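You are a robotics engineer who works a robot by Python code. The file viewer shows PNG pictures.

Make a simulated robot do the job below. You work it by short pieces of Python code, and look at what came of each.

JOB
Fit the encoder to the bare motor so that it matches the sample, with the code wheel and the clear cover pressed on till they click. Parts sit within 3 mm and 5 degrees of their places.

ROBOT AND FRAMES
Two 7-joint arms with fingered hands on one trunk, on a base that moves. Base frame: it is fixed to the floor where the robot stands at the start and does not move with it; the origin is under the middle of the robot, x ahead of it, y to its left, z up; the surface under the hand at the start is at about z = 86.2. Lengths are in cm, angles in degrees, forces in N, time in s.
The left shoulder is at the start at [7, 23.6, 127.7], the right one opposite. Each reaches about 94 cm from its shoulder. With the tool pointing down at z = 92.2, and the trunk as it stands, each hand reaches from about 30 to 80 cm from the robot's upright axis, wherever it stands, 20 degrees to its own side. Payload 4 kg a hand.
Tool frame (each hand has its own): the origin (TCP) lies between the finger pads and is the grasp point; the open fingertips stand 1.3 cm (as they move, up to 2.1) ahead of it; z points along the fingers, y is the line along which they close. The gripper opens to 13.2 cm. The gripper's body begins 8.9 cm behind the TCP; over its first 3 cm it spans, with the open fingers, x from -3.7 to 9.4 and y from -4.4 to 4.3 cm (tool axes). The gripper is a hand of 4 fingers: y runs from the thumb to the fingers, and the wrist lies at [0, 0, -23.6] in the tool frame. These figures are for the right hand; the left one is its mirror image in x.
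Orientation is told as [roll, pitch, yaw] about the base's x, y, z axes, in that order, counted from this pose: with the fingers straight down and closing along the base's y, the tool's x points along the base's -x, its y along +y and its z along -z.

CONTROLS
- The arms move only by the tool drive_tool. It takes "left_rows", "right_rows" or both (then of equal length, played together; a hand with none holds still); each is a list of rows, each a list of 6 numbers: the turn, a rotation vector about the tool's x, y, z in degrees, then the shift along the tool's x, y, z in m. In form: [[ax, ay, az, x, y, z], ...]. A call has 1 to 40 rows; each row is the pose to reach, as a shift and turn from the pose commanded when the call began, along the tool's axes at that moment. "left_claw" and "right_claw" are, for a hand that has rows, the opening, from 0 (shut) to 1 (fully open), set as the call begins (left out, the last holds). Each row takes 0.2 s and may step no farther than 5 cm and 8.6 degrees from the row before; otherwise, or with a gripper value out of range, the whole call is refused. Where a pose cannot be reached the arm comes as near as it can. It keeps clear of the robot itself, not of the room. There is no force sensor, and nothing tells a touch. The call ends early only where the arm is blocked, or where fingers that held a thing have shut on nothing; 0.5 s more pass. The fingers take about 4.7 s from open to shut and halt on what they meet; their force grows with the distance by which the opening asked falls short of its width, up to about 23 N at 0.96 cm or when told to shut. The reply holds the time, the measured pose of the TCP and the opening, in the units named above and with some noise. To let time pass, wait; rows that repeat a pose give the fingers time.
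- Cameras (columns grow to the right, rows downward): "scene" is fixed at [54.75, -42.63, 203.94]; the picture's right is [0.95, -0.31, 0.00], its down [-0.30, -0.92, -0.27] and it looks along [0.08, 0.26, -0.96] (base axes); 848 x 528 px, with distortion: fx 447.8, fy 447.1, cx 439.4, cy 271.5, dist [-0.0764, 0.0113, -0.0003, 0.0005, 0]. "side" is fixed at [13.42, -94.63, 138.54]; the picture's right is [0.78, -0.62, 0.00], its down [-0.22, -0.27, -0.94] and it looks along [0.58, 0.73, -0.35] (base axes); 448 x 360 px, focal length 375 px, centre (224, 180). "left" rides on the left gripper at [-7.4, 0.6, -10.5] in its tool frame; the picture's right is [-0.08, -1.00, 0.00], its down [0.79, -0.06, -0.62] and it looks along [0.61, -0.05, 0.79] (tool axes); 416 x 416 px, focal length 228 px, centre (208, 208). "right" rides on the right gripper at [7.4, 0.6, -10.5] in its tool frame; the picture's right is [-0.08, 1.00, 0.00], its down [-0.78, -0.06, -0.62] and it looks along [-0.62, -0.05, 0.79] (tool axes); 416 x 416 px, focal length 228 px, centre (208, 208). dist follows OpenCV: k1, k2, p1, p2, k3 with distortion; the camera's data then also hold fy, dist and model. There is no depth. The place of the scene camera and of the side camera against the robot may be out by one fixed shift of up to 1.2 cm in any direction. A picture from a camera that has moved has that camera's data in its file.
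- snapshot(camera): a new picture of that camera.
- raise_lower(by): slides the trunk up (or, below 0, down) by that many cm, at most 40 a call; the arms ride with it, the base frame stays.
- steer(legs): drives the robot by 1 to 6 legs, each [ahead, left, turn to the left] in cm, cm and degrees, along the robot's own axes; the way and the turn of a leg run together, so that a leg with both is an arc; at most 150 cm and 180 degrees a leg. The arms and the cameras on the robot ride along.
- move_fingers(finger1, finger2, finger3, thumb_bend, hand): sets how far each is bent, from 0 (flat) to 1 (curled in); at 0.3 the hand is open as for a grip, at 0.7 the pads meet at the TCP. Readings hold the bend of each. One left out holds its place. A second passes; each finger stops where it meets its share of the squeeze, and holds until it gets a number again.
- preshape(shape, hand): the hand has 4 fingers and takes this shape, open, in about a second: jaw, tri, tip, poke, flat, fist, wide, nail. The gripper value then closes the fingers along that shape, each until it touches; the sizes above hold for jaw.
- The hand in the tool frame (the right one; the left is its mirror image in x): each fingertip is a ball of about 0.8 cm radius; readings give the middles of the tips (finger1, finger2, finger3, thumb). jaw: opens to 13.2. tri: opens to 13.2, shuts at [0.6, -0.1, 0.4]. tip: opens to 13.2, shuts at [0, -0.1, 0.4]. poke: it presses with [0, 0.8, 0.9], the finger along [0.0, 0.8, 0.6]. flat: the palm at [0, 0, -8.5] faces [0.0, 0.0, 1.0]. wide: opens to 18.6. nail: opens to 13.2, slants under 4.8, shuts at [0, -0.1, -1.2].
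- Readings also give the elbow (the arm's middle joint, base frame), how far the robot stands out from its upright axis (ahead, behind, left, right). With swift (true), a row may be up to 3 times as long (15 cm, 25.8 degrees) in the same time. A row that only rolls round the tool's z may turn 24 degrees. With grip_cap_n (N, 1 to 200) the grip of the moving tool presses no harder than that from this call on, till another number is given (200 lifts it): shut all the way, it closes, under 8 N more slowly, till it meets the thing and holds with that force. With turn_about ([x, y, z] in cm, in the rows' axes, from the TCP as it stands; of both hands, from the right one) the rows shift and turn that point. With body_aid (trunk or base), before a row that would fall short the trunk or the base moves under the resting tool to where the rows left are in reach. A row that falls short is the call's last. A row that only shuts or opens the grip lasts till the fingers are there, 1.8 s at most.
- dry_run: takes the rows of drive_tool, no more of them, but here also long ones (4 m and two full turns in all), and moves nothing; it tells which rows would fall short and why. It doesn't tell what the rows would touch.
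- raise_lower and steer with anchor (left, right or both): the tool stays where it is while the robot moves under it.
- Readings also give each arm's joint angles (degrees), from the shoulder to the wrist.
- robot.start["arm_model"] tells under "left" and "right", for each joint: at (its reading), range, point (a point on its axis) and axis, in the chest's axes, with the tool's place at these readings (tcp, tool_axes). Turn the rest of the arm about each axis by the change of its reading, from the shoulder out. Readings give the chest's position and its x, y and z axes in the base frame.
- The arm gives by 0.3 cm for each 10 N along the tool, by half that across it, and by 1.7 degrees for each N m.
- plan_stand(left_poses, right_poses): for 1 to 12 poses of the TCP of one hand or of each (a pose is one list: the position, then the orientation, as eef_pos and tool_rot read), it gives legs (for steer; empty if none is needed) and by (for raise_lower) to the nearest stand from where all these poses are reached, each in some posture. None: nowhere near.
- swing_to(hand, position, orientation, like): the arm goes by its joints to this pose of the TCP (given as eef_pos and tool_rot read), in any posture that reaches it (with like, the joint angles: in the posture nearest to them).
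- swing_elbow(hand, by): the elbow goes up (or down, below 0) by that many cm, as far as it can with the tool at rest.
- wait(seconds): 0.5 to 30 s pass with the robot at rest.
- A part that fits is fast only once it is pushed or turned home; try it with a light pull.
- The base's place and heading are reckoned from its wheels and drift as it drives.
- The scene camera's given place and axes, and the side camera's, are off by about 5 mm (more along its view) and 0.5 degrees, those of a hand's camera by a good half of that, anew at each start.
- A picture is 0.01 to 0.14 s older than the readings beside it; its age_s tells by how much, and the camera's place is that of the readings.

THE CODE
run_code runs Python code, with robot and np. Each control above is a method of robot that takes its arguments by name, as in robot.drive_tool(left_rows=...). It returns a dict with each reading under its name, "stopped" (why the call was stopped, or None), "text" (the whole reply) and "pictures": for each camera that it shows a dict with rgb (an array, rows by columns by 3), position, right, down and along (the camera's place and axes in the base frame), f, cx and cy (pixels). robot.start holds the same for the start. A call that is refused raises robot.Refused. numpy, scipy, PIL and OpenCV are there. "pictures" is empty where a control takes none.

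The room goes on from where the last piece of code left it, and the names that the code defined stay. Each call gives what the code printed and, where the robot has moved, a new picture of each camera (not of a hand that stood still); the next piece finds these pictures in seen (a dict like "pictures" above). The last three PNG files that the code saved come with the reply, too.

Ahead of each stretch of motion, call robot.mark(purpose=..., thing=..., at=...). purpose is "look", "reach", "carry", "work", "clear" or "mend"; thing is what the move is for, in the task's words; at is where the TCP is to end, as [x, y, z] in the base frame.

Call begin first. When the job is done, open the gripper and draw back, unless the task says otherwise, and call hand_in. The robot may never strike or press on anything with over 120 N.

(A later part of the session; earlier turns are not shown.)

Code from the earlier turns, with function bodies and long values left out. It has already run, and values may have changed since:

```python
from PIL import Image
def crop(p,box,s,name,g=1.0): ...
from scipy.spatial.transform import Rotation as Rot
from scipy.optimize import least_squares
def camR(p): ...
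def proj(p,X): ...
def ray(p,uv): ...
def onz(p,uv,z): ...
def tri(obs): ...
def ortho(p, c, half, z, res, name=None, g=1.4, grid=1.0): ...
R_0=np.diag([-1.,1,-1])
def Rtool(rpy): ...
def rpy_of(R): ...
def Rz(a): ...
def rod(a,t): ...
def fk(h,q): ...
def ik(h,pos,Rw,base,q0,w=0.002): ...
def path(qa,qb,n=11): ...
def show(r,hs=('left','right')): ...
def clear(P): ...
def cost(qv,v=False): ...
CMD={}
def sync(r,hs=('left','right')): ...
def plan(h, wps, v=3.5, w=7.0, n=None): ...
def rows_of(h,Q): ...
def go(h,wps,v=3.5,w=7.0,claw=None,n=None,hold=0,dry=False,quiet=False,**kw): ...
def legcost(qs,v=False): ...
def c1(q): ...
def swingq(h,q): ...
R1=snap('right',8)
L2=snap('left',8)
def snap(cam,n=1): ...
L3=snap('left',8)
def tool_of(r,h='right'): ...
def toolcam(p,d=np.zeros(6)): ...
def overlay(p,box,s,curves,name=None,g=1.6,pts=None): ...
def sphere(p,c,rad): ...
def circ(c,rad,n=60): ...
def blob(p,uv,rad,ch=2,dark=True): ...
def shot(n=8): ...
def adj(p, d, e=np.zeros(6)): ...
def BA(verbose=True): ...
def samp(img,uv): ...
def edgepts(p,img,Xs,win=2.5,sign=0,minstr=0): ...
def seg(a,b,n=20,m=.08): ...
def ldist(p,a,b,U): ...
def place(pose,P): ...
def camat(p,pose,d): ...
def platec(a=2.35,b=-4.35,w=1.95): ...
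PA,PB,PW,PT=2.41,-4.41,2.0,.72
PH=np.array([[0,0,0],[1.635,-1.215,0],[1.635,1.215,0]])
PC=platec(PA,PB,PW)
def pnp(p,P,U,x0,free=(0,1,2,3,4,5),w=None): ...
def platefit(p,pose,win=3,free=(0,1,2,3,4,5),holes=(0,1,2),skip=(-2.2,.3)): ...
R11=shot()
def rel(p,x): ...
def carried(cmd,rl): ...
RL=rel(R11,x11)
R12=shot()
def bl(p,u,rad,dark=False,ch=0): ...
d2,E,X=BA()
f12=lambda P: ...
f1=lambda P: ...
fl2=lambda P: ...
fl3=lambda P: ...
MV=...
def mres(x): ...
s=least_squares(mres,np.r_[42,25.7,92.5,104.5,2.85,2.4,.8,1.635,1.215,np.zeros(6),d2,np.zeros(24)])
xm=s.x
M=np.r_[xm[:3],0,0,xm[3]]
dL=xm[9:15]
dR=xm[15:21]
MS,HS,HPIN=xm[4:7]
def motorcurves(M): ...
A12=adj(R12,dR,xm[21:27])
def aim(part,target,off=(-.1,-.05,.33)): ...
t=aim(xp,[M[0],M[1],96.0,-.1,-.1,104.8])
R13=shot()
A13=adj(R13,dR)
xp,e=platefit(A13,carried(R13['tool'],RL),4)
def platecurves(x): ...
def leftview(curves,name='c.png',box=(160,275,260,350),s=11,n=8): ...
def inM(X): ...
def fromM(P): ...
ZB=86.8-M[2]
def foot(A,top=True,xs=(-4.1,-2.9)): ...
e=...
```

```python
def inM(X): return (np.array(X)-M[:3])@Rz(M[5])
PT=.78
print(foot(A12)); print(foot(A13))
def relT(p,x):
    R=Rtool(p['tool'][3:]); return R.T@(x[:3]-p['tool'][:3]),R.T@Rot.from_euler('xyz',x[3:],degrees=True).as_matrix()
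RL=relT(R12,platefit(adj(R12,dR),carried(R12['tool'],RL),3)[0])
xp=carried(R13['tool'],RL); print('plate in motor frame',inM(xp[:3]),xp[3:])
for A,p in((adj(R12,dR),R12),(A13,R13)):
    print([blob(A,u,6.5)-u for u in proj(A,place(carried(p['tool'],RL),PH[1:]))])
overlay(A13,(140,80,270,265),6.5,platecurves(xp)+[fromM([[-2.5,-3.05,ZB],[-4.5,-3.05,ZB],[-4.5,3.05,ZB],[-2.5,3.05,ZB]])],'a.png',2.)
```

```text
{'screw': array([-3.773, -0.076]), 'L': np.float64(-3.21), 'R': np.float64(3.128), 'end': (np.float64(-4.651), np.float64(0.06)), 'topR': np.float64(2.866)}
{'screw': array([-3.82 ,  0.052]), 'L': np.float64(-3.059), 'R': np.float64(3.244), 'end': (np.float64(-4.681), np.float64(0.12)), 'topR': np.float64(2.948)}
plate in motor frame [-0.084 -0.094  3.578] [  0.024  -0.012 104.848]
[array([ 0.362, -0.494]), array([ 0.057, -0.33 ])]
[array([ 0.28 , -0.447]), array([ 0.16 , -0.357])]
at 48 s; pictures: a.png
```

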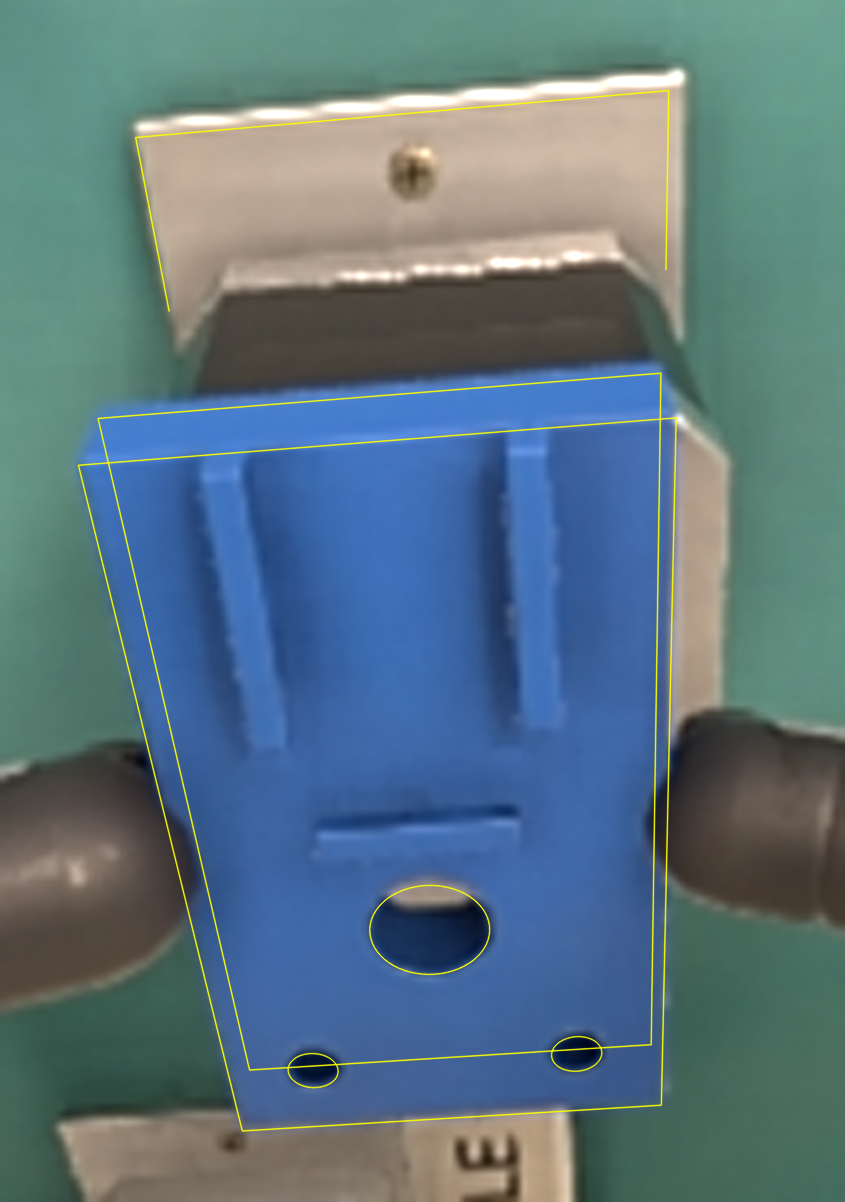

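```python
def mv(dl=0,dt=0,dz=0,dyaw=0,base=None):
    c=(CMD['right'] if base is None else np.array(base)).copy(); c[:3]+=Rz(M[5])@[dl,dt,dz]; c[5]+=dyaw; return c
r=go('right',[mv(.03,.15,-.2),mv(.03,.15,-1.65)],v=.6)
R14=shot(); A14=adj(R14,dR); xp=carried(R14['tool'],RL); print(foot(A14)); print('plate in motor frame',inM(xp[:3]),xp[3:])
print([blob(A14,u,6.5)-u for u in proj(A14,place(xp,PH[1:]))])
crop(R14,(130,100,300,270),6.5,'a.png',1.9)
LA=leftview(motorcurves(M)+platecurves(xp))
```

```text
stopped None t 49.1 base [12.15, 2.18, 39.6] chest [12.23, 2.29, 141.55]
right ('eef_pos', [42.5, 24.9, 92.96]) ('tool_rot', [0.6, 0.2, 104.8]) ('opening', 3.54) ('shape', 'nail') ('bend', [0.21, 0.64, 0.12, 0.46]) ('fingertips', [[2.23, 8.36, 0.17], [-0.06, 2.49, -1.12], [-2.28, 9.1, -0.3], [0.03, -2.77, -1.33]]) ('joint angles', [86.8, 9.0, -119.9, 106.8, -61.3, -11.0, 30.6]) ('elbow', [61.08, 8.43, 137.89])
cmd [ 42.36   24.95   92.793   0.695   0.312 105.029] off [ 0.14  -0.05   0.167]
tool by camera data [ 42.481  25.055  92.924   0.467   0.248 104.828] minus cmd [0.121 0.106 0.131]
{'screw': array([-3.728, -0.175]), 'L': np.float64(-3.272), 'R': np.float64(3.025), 'end': (np.float64(-4.559), np.float64(0.06)), 'topR': np.float64(2.734)}
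plate in motor frame [ 0.131 -0.183  1.873] [ -0.131   0.098 104.772]
[array([ 0.318, -0.454]), array([ 0.087, -0.358])]
at 49 s; pictures: scene, right, side, a.png, c.png
```

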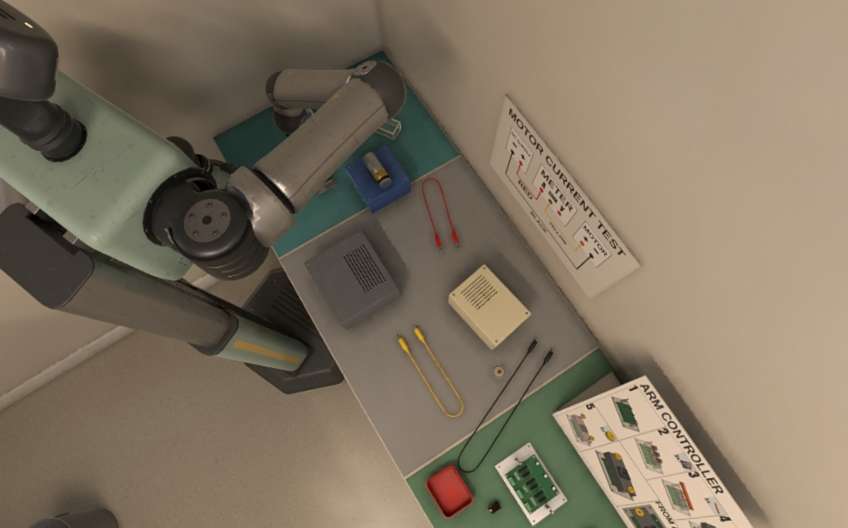

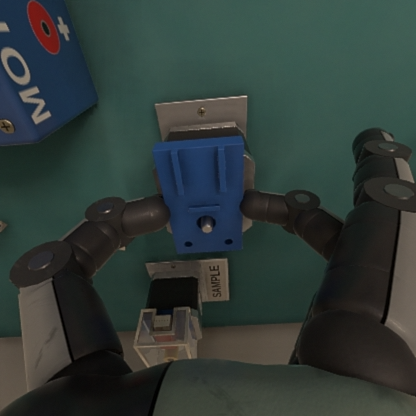

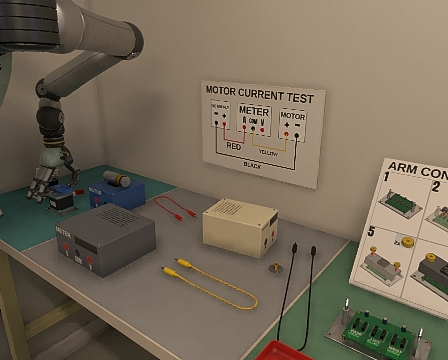

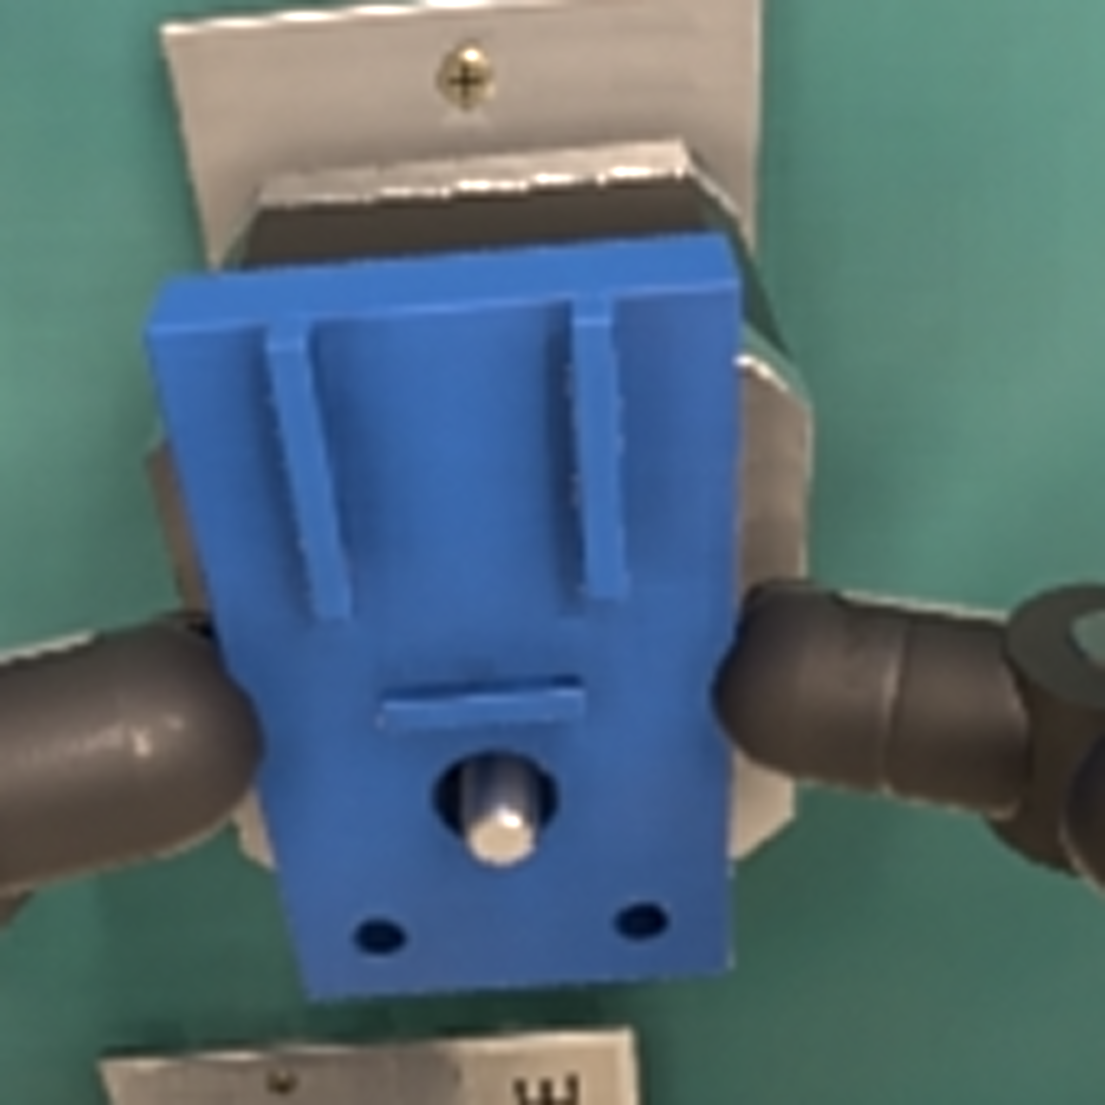

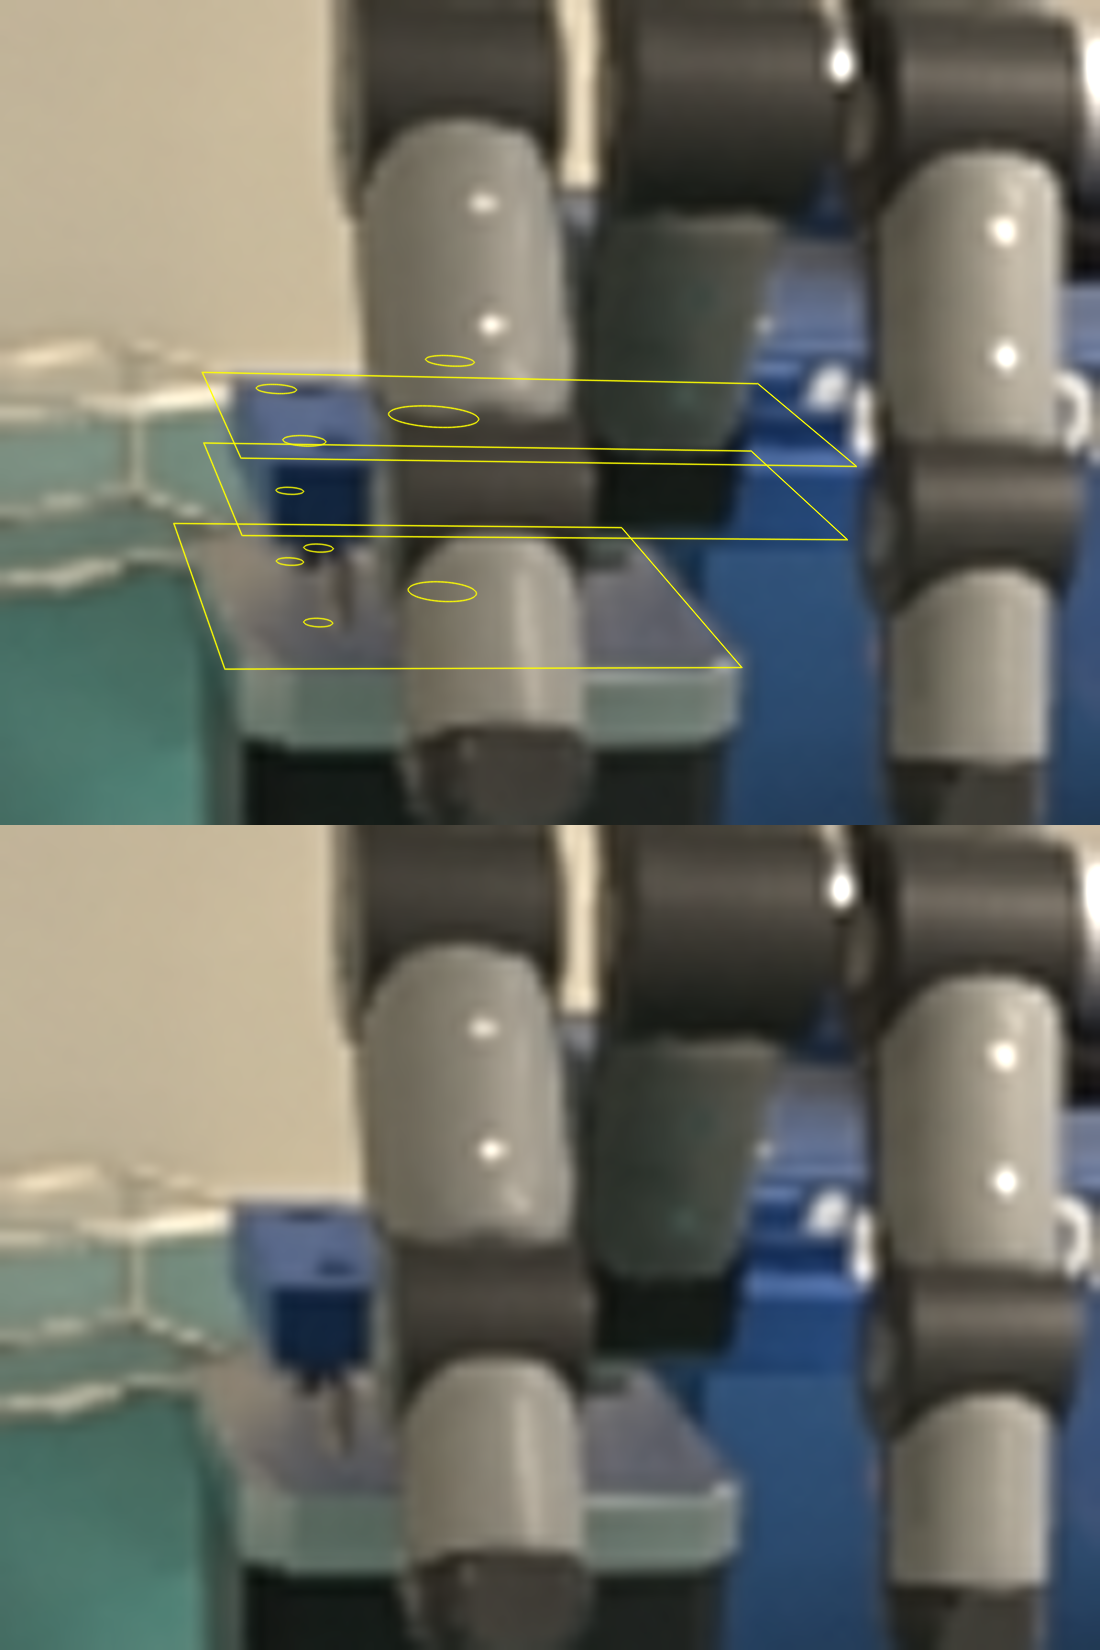

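```python
r=go('right',[mv(0,.035,-.2),mv(0,.035,-1.08)],v=.3)
R15=shot(); A15=adj(R15,dR); xp=carried(R15['tool'],RL); print(foot(A15)); print('plate in motor frame',inM(xp[:3]),xp[3:])
crop(R15,(130,100,300,270),6.5,'a.png',1.9)
LA=leftview(motorcurves(M)+platecurves(xp))
```

```text
stopped None t 50.4 base [12.16, 2.18, 39.6] chest [12.23, 2.25, 141.56]
right ('eef_pos', [42.32, 24.98, 92.03]) ('tool_rot', [0.5, 0.1, 104.8]) ('opening', 3.58) ('shape', 'nail') ('bend', [0.21, 0.65, 0.12, 0.46]) ('fingertips', [[2.23, 8.36, 0.17], [0.1, 2.48, -1.26], [-2.28, 9.1, -0.3], [0.0, -2.86, -1.26]]) ('joint angles', [85.6, 8.6, -120.6, 105.7, -60.6, -11.9, 29.9]) ('elbow', [60.85, 8.54, 137.46])
cmd [ 42.326  24.941  91.713   0.695   0.312 105.029] off [-0.006  0.039  0.317]
tool by camera data [ 42.32   24.996  91.871   0.459   0.193 104.827] minus cmd [-0.007  0.055  0.158]
{'screw': array([-3.733, -0.117]), 'L': np.float64(-3.227), 'R': np.float64(3.043), 'end': (np.float64(-4.58), np.float64(-0.02)), 'topR': np.float64(2.82)}
plate in motor frame [ 0.114 -0.012  0.821] [ -0.14    0.043 104.771]
at 50 s; pictures: scene, right, side, a.png, c.png
```

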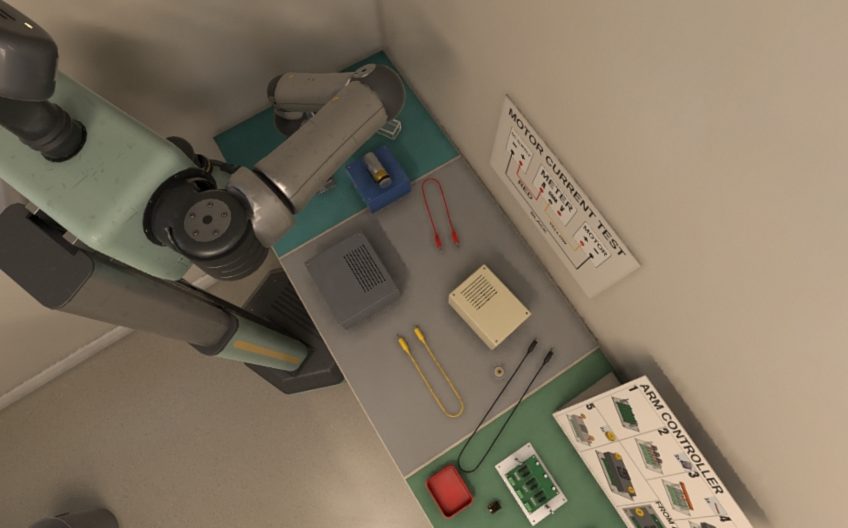

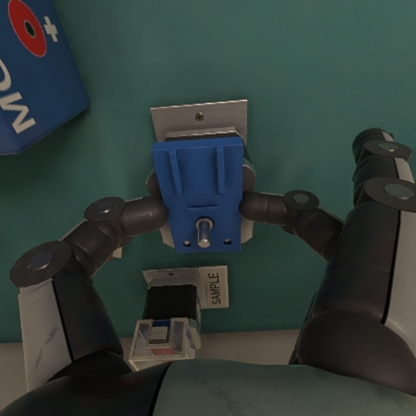

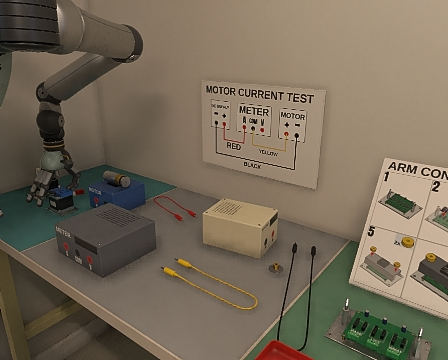

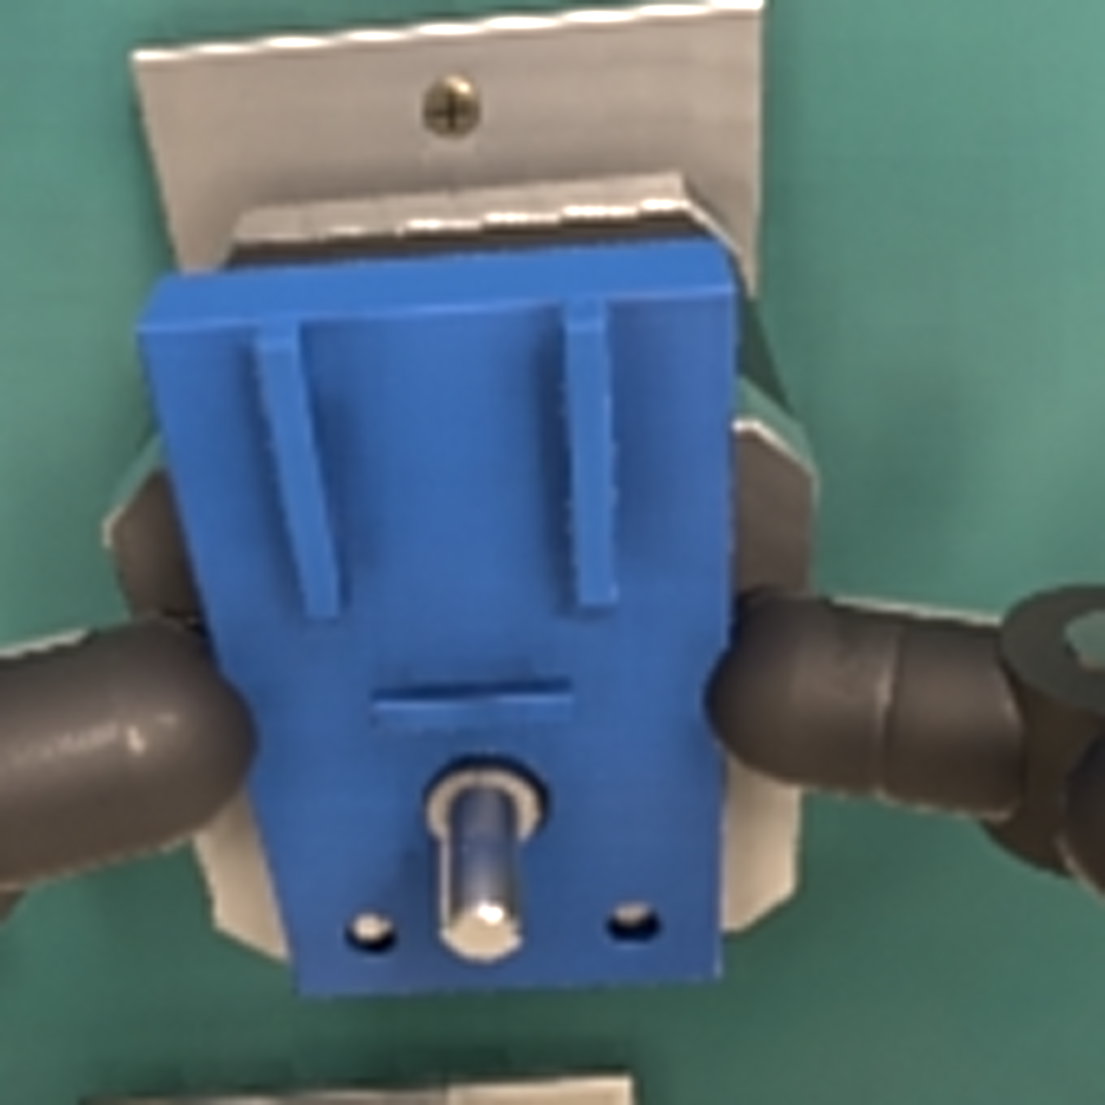

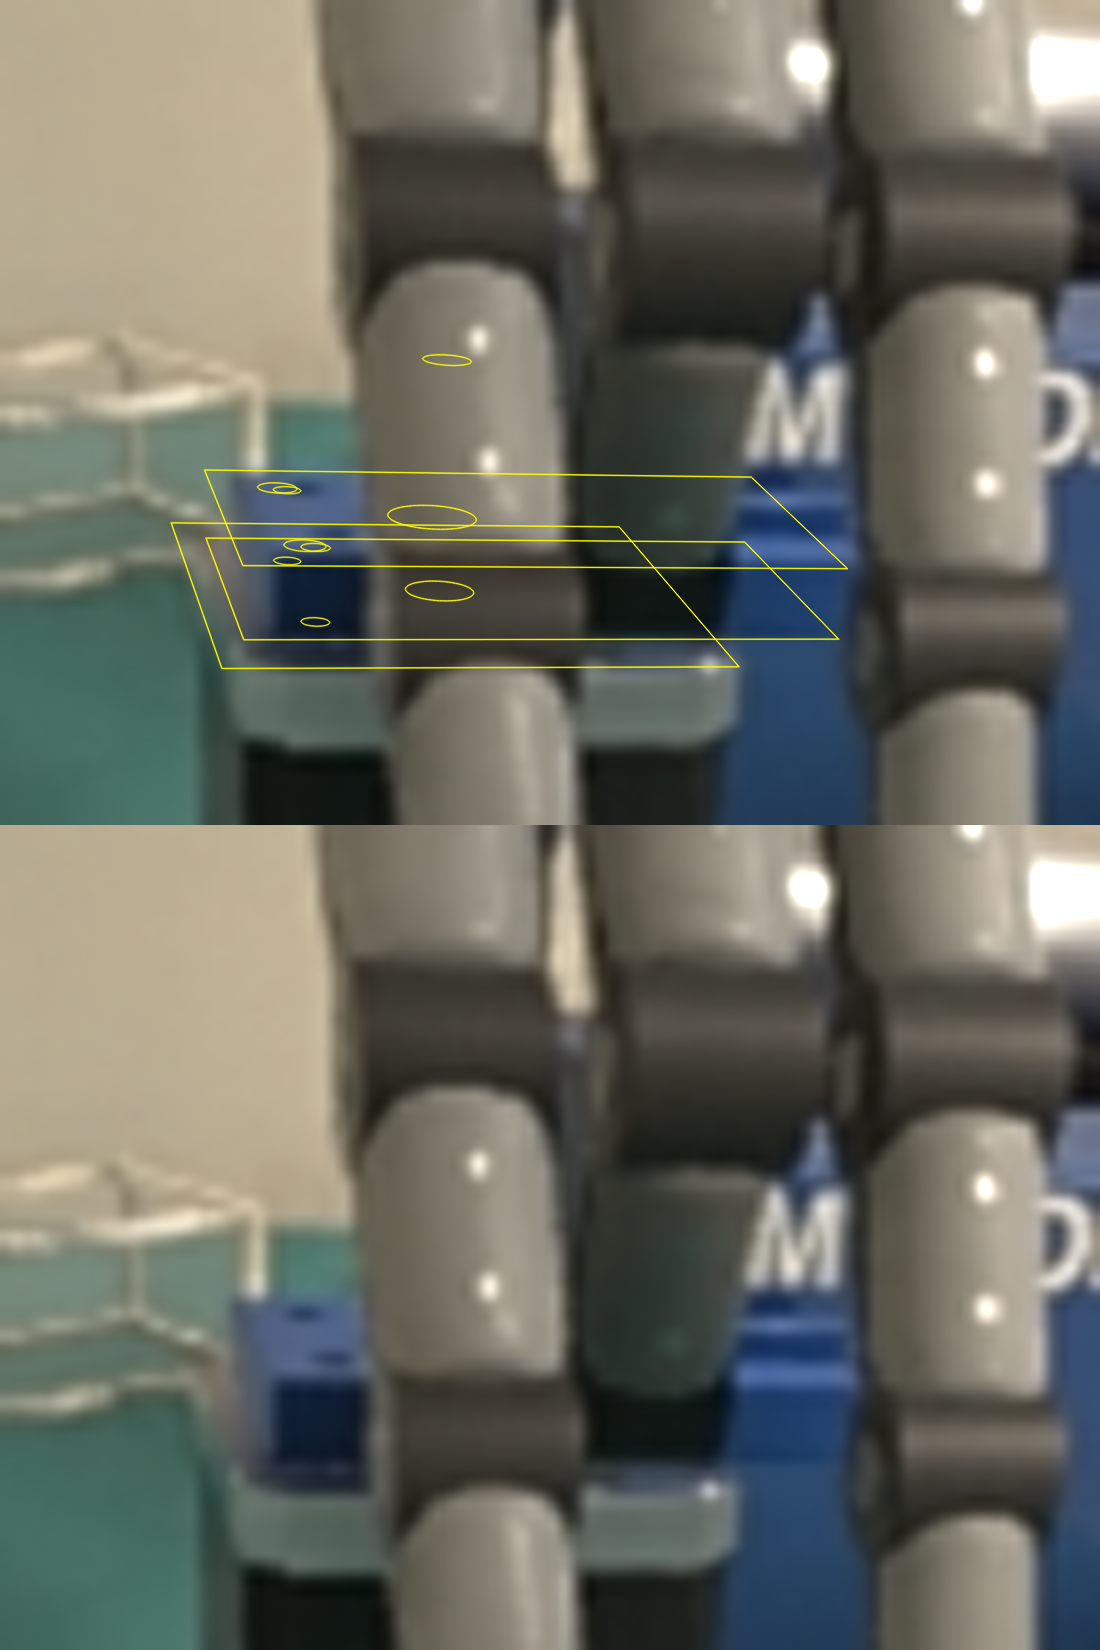

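```python
SEAT=CMD['right'].copy()
robot.mark(purpose='clear',thing='encoder base plate',at=[42.6,23.5,97.5])
r=go('right',[mv(0,-.08,.1)],claw=4.75/13.2,hold=3)
r=go('right',[mv(0,0,2.5),np.r_[mv(-1.5,0,5.7)[:3],0,0,104.9]],v=2)
R16=shot(); A16=adj(R16,dR); print(foot(A16)); xp,e=platefit(A16,M+[0,0,.78,0,0,0],3,holes=(),skip=(9,9)); print(inM(xp[:3]),xp[3:],e)
overlay(A16,(140,80,280,230),7.5,motorcurves(M),'a.png',1.9)
LA=leftview(motorcurves(M)+platecurves(M+[0,0,.78,0,0,0])); LP=LA
```

```text
stopped None t 51.7 base [12.15, 2.19, 39.6] chest [12.18, 2.26, 141.55]
right ('eef_pos', [42.35, 24.95, 92.02]) ('tool_rot', [0.5, 0.1, 104.8]) ('opening', 4.88) ('shape', 'nail') ('bend', [0.21, 0.6, 0.12, 0.42]) ('fingertips', [[2.23, 8.36, 0.17], [-0.03, 3.04, -1.22], [-2.28, 9.1, -0.3], [-0.04, -3.48, -1.33]]) ('joint angles', [85.6, 8.7, -120.6, 105.6, -60.6, -11.8, 29.8]) ('elbow', [60.82, 8.55, 137.29])
cmd [ 42.403  24.961  91.813   0.695   0.312 105.029] off [-0.053 -0.011  0.207]
stopped None t 53.2 base [12.15, 2.18, 39.6] chest [12.25, 2.25, 141.55]
right ('eef_pos', [42.8, 23.43, 97.7]) ('tool_rot', [-0.2, -0.2, 104.8]) ('opening', 4.86) ('shape', 'nail') ('bend', [0.01, 0.59, 0.03, 0.42]) ('fingertips', [[2.24, 10.21, -1.26], [0.0, 3.25, -1.1], [-2.31, 10.03, -0.93], [-0.02, -3.39, -1.2]]) ('joint angles', [91.5, 12.7, -116.5, 115.0, -65.4, -9.6, 34.9]) ('elbow', [62.14, 6.67, 141.35])
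cmd [ 42.788  23.512  97.513   0.      0.    104.9  ] off [ 0.012 -0.082  0.187]
tool by camera data [ 42.973  23.504  97.668  -0.236  -0.116 104.794] minus cmd [ 0.184 -0.008  0.154]
{'screw': array([-3.724, -0.227]), 'L': np.float64(-3.353), 'R': np.float64(2.994), 'end': (np.float64(-4.597), np.float64(-0.0)), 'topR': np.float64(2.667)}
[-0.253 -0.132  1.089] [  1.102  -2.517 105.383] 0.18
at 53 s; pictures: scene, right, side, a.png, c.png
```

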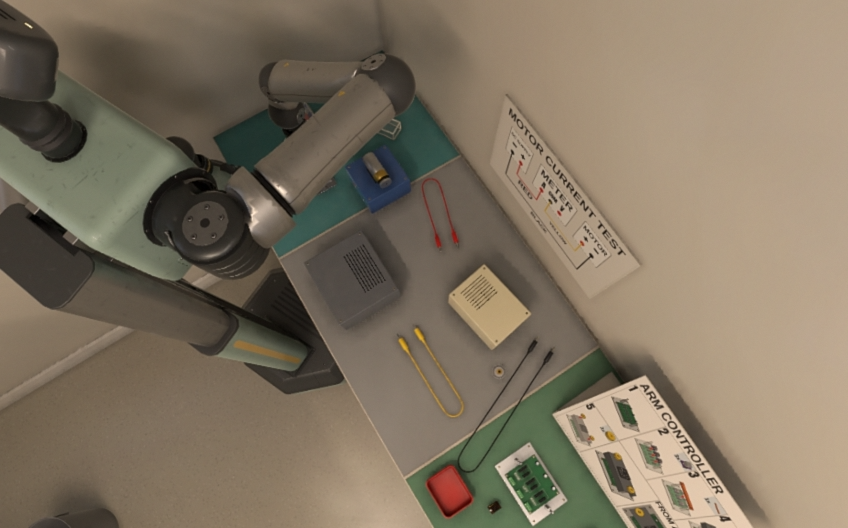

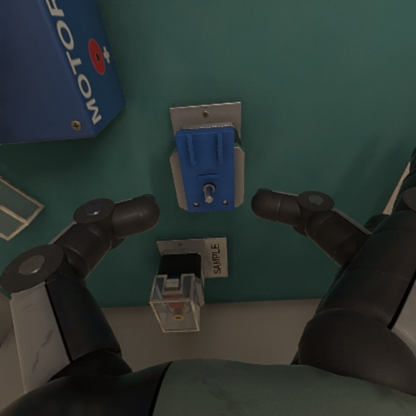

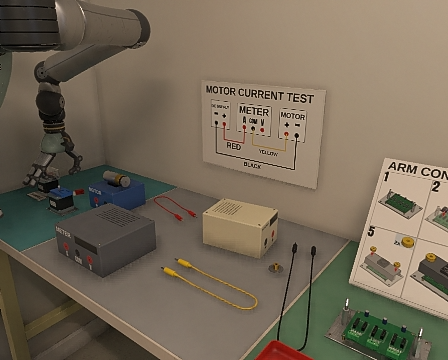

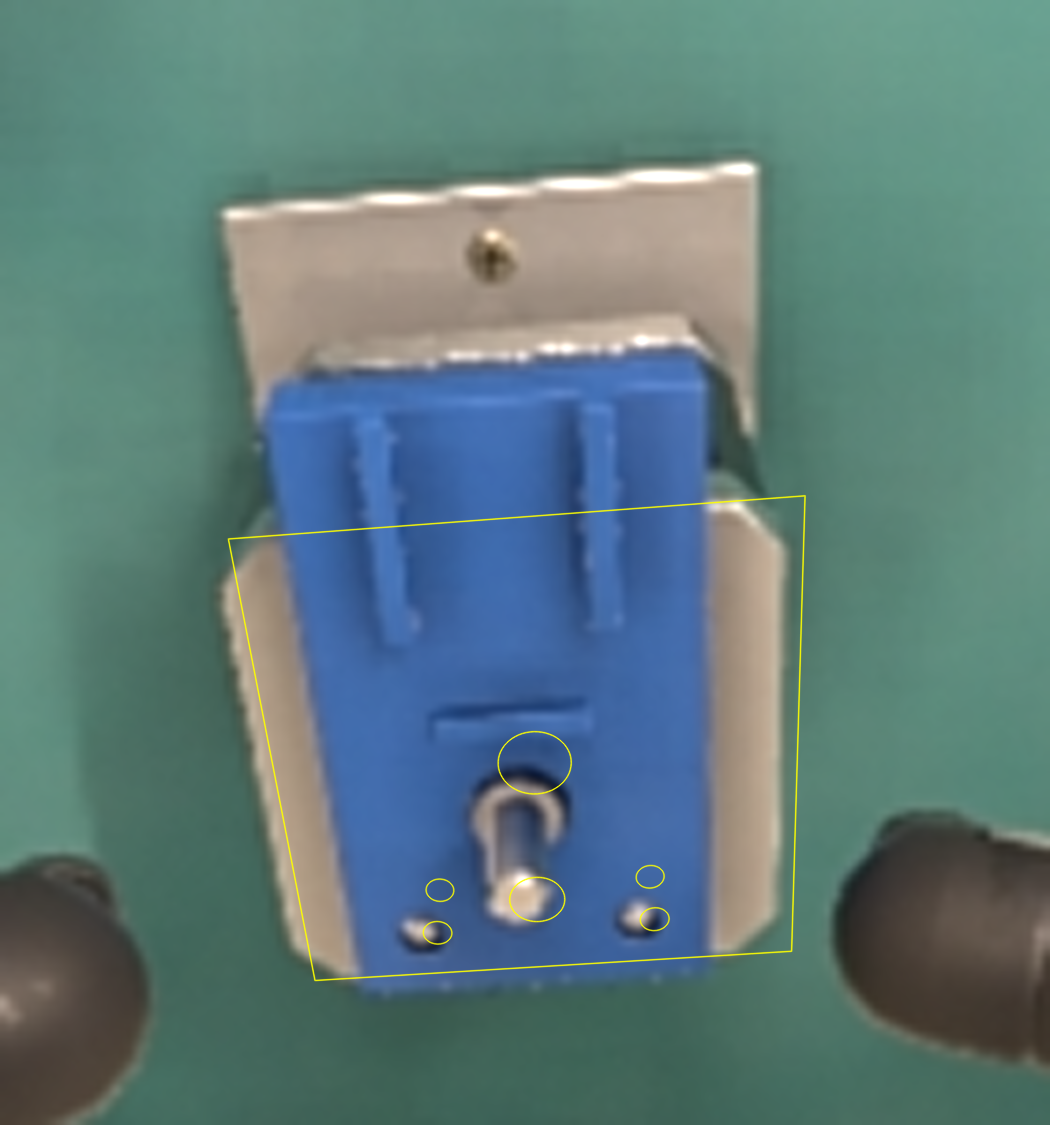

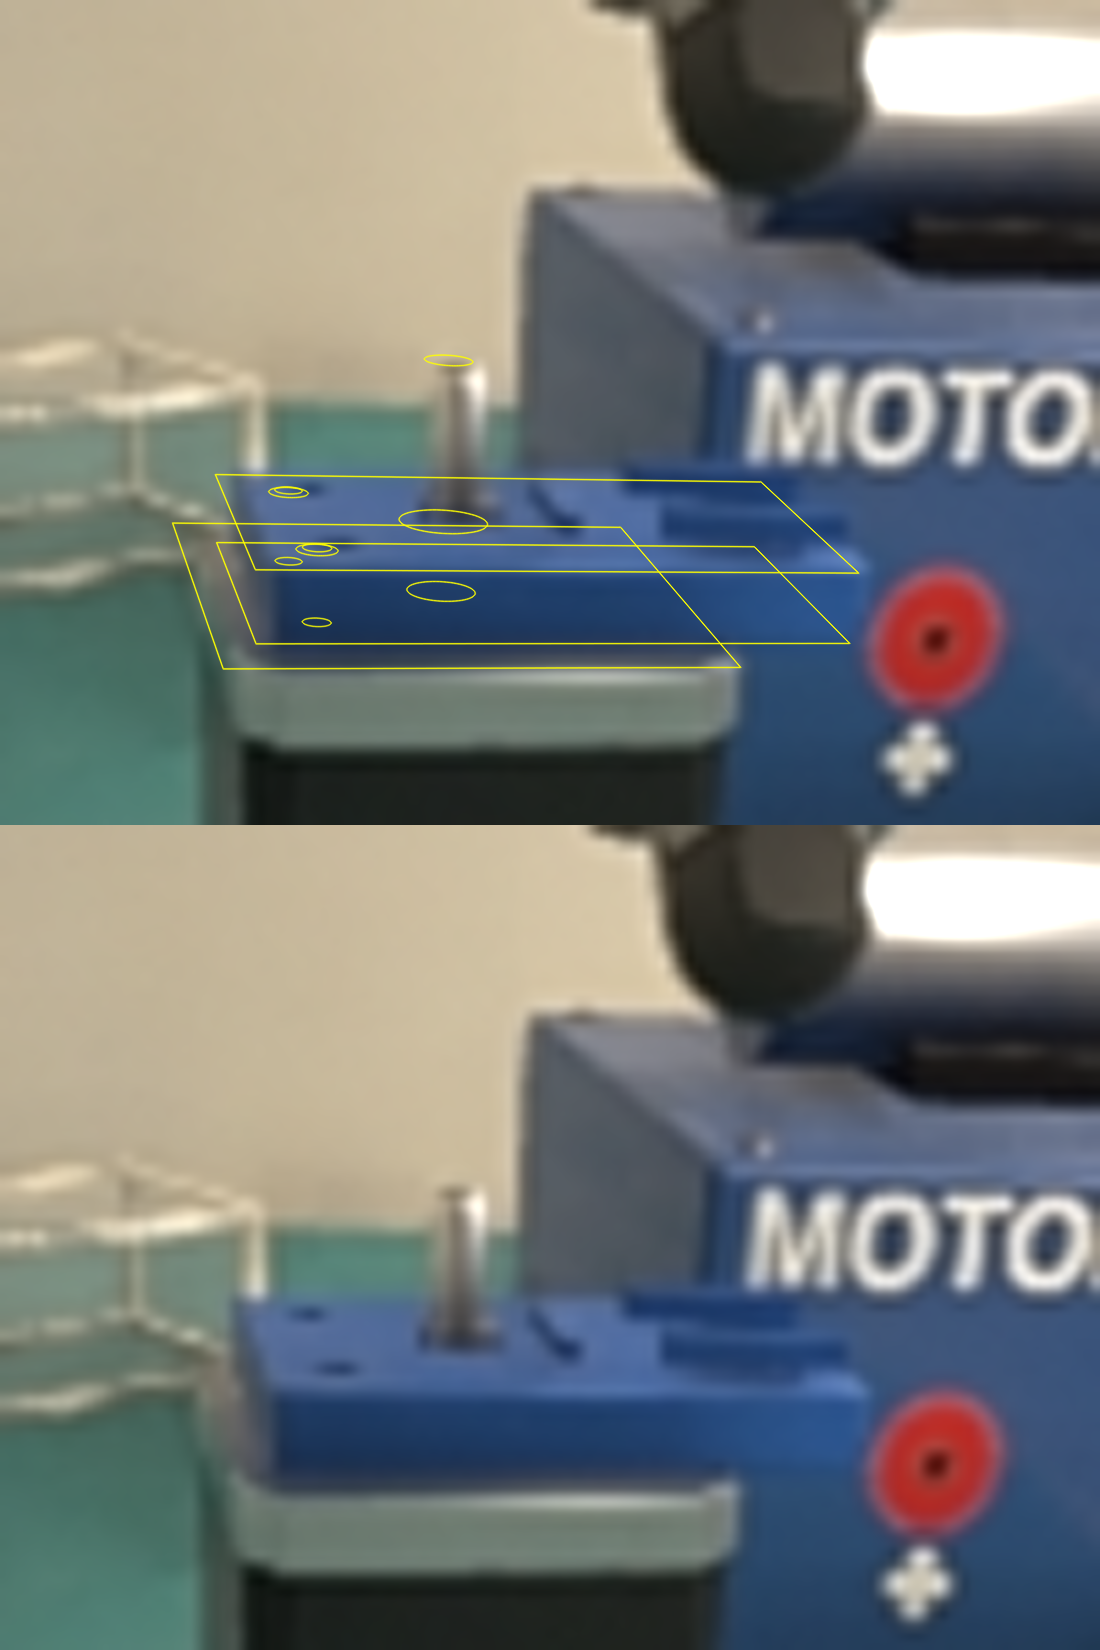

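```python
robot.mark(purpose='reach',thing='code wheel',at=[72.4,-41.8,88.2])
r=robot.preshape(shape='tip',hand='right')
W=[[47,12,103,0,0,102],[62,-22,103,0,0,94],[72.2,-43.5,96.5,0,0,90]]
go('right',W,v=4.3,dry=True)
r=go('right',W,v=4.3,claw=3.2/13.2,grip_cap_n=200)
R17=shot(); A17=adj(R17,dR)
crop(R17,(130,80,300,250),6.5,'a.png',1.7)
```

```text
20 right hand would fall short: row 7, 8, 9 (row 7: joint 4, 5 at its end (1 is at the shoulder); short by 2.0 cm and 1.0 degrees; another posture of the arm reaches the last pose; with body_aid the robot looks for a place from which the rows are in reach)
right fingertips at the last pose, as now bent (base frame): [[61.8, -45.9, 97.7], [64.7, -43.6, 96.0], [61.9, -41.3, 97.7], [79.5, -43.6, 96.2]]
stopped None t 57.7 base [12.15, 2.19, 39.6] chest [12.35, 2.08, 141.6]
right ('eef_pos', [51.67, 0.92, 102.62]) ('tool_rot', [-0.2, -0.1, 99.3]) ('opening', 3.3) ('shape', 'tip') ('bend', [0.02, 0.6, 0.04, 0.6]) ('fingertips', [[2.29, 10.14, -1.05], [0.05, 2.37, 0.48], [-2.28, 9.82, -0.97], [-0.05, -2.55, 0.24]]) ('joint angles', [78.8, 64.0, -97.3, 143.9, -83.6, -17.1, 19.8]) ('elbow', [64.94, -23.45, 138.11])
cmd [ 72.2 -43.5  96.5   0.    0.   90. ] off [-20.53  44.42   6.12]
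tool by camera data [ 51.73    1.063 102.664  -0.105  -0.022  99.316] minus cmd [-20.47   44.563   6.164]
at 58 s; pictures: scene, right, side, a.png
```

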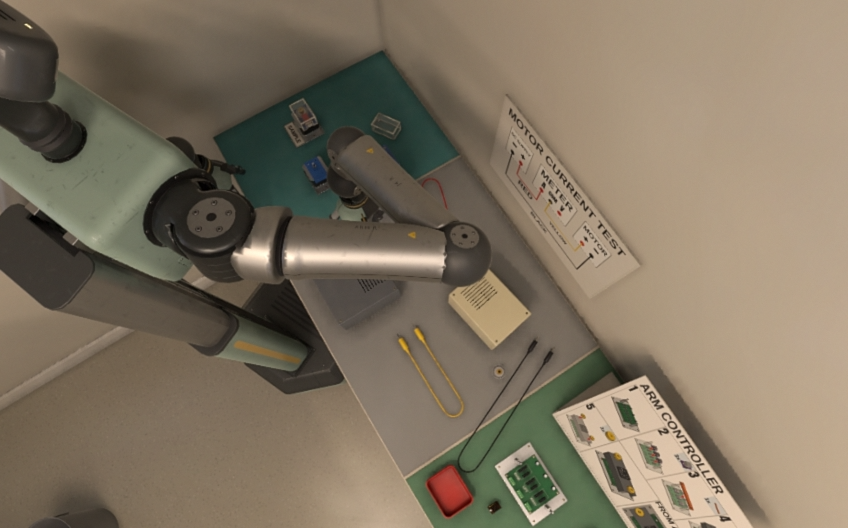

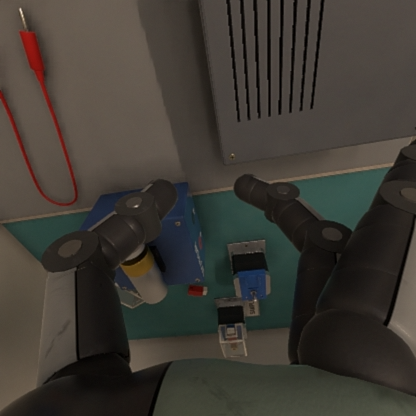

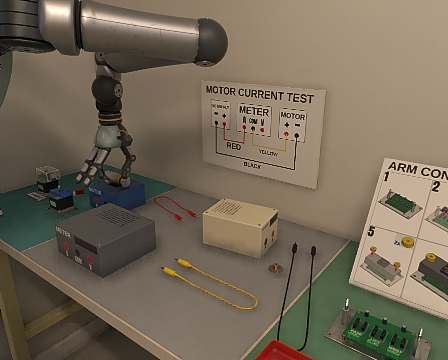

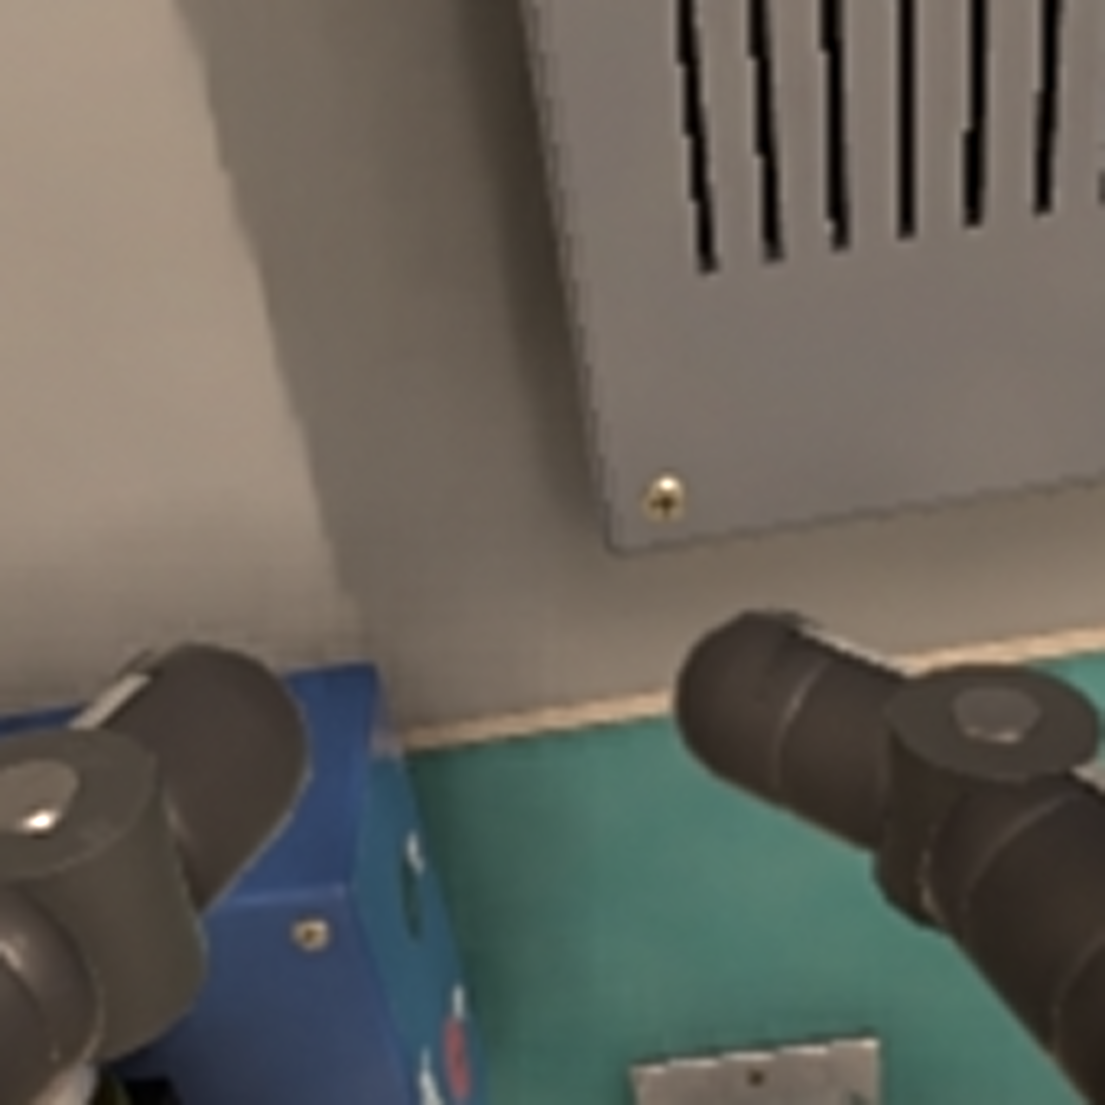

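```python
print([l for l in r['text'].split('\n') if not l.startswith(('left_','right_'))])
d=robot.dry_run(right_rows=[[0,0,0,0,0,0]]); print(d['text'])
CMD['right']=np.array([51.7,1.0,102.45,0,0,99.4])
_go=go
def go(h,wps,**kw):
    if kw.get('dry'): return _go(h,wps,**kw)
    Q=plan(h,wps,kw.get('v',3.5),kw.get('w',7.0),kw.get('n'))
    t=robot.dry_run(**{h+'_rows':rows_of(h,Q)})['text']
    if not t.startswith('every row'): raise RuntimeError(t)
    return _go(h,wps,**kw)
W=[[60,-8,102,0,0,97],[68,-29,101,0,0,93],[72,-43.5,98,0,0,90]]
r=go('right',W,v=4.3)
R17=shot(); A17=adj(R17,dR)
crop(R17,(130,80,300,250),6.5,'a.png',1.7)
```

```text
['time_s: 57.7', 'right hand out of reach, approached as far as the arm can: row 7 (row 7: joint 4, 5 at its end (1 is at the shoulder); short by 1.1 cm and 0.0 degrees)', "right joints allow a turn about the tool's z of: [150.0, -190.0]", 'trunk travel left (down, up): [-89.6, 4.4]', 'robot x, y, heading: [12.15, 2.19, 39.6]', 'stands out: [37.7, 28.8, 36.5, 60.3]', 'chest position: [12.35, 2.08, 141.6]', 'chest axes: [[0.7695, 0.6387, -0.0011], [-0.6387, 0.7695, 0.0008], [0.0014, 0.0001, 1.0]]']
every row is in reach
right fingertips at the last pose, as now bent (base frame): [[42.0, -2.8, 104.0], [49.2, 0.7, 102.5], [41.6, 1.8, 103.8], [54.2, 1.5, 102.7]]
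stopped None t 61.6 base [12.15, 2.18, 39.6] chest [12.34, 1.93, 141.44]
right ('eef_pos', [71.71, -43.27, 98.42]) ('tool_rot', [-0.2, 0.0, 89.9]) ('opening', 3.3) ('shape', 'tip') ('bend', [0.02, 0.6, 0.0, 0.6]) ('fingertips', [[2.29, 10.14, -1.05], [0.05, 2.37, 0.48], [-2.32, 10.31, -1.26], [-0.05, -2.55, 0.24]]) ('joint angles', [74.7, 111.3, -105.9, 85.2, -60.1, 7.8, -75.0]) ('elbow', [46.14, -43.4, 143.39])
cmd [ 72.  -43.5  98.    0.    0.   90. ] off [-0.29  0.23  0.42]
tool by camera data [ 71.788 -43.147  98.335  -0.232  -0.022  89.954] minus cmd [-0.212  0.353  0.335]
at 62 s; pictures: scene, right, side, a.png
```

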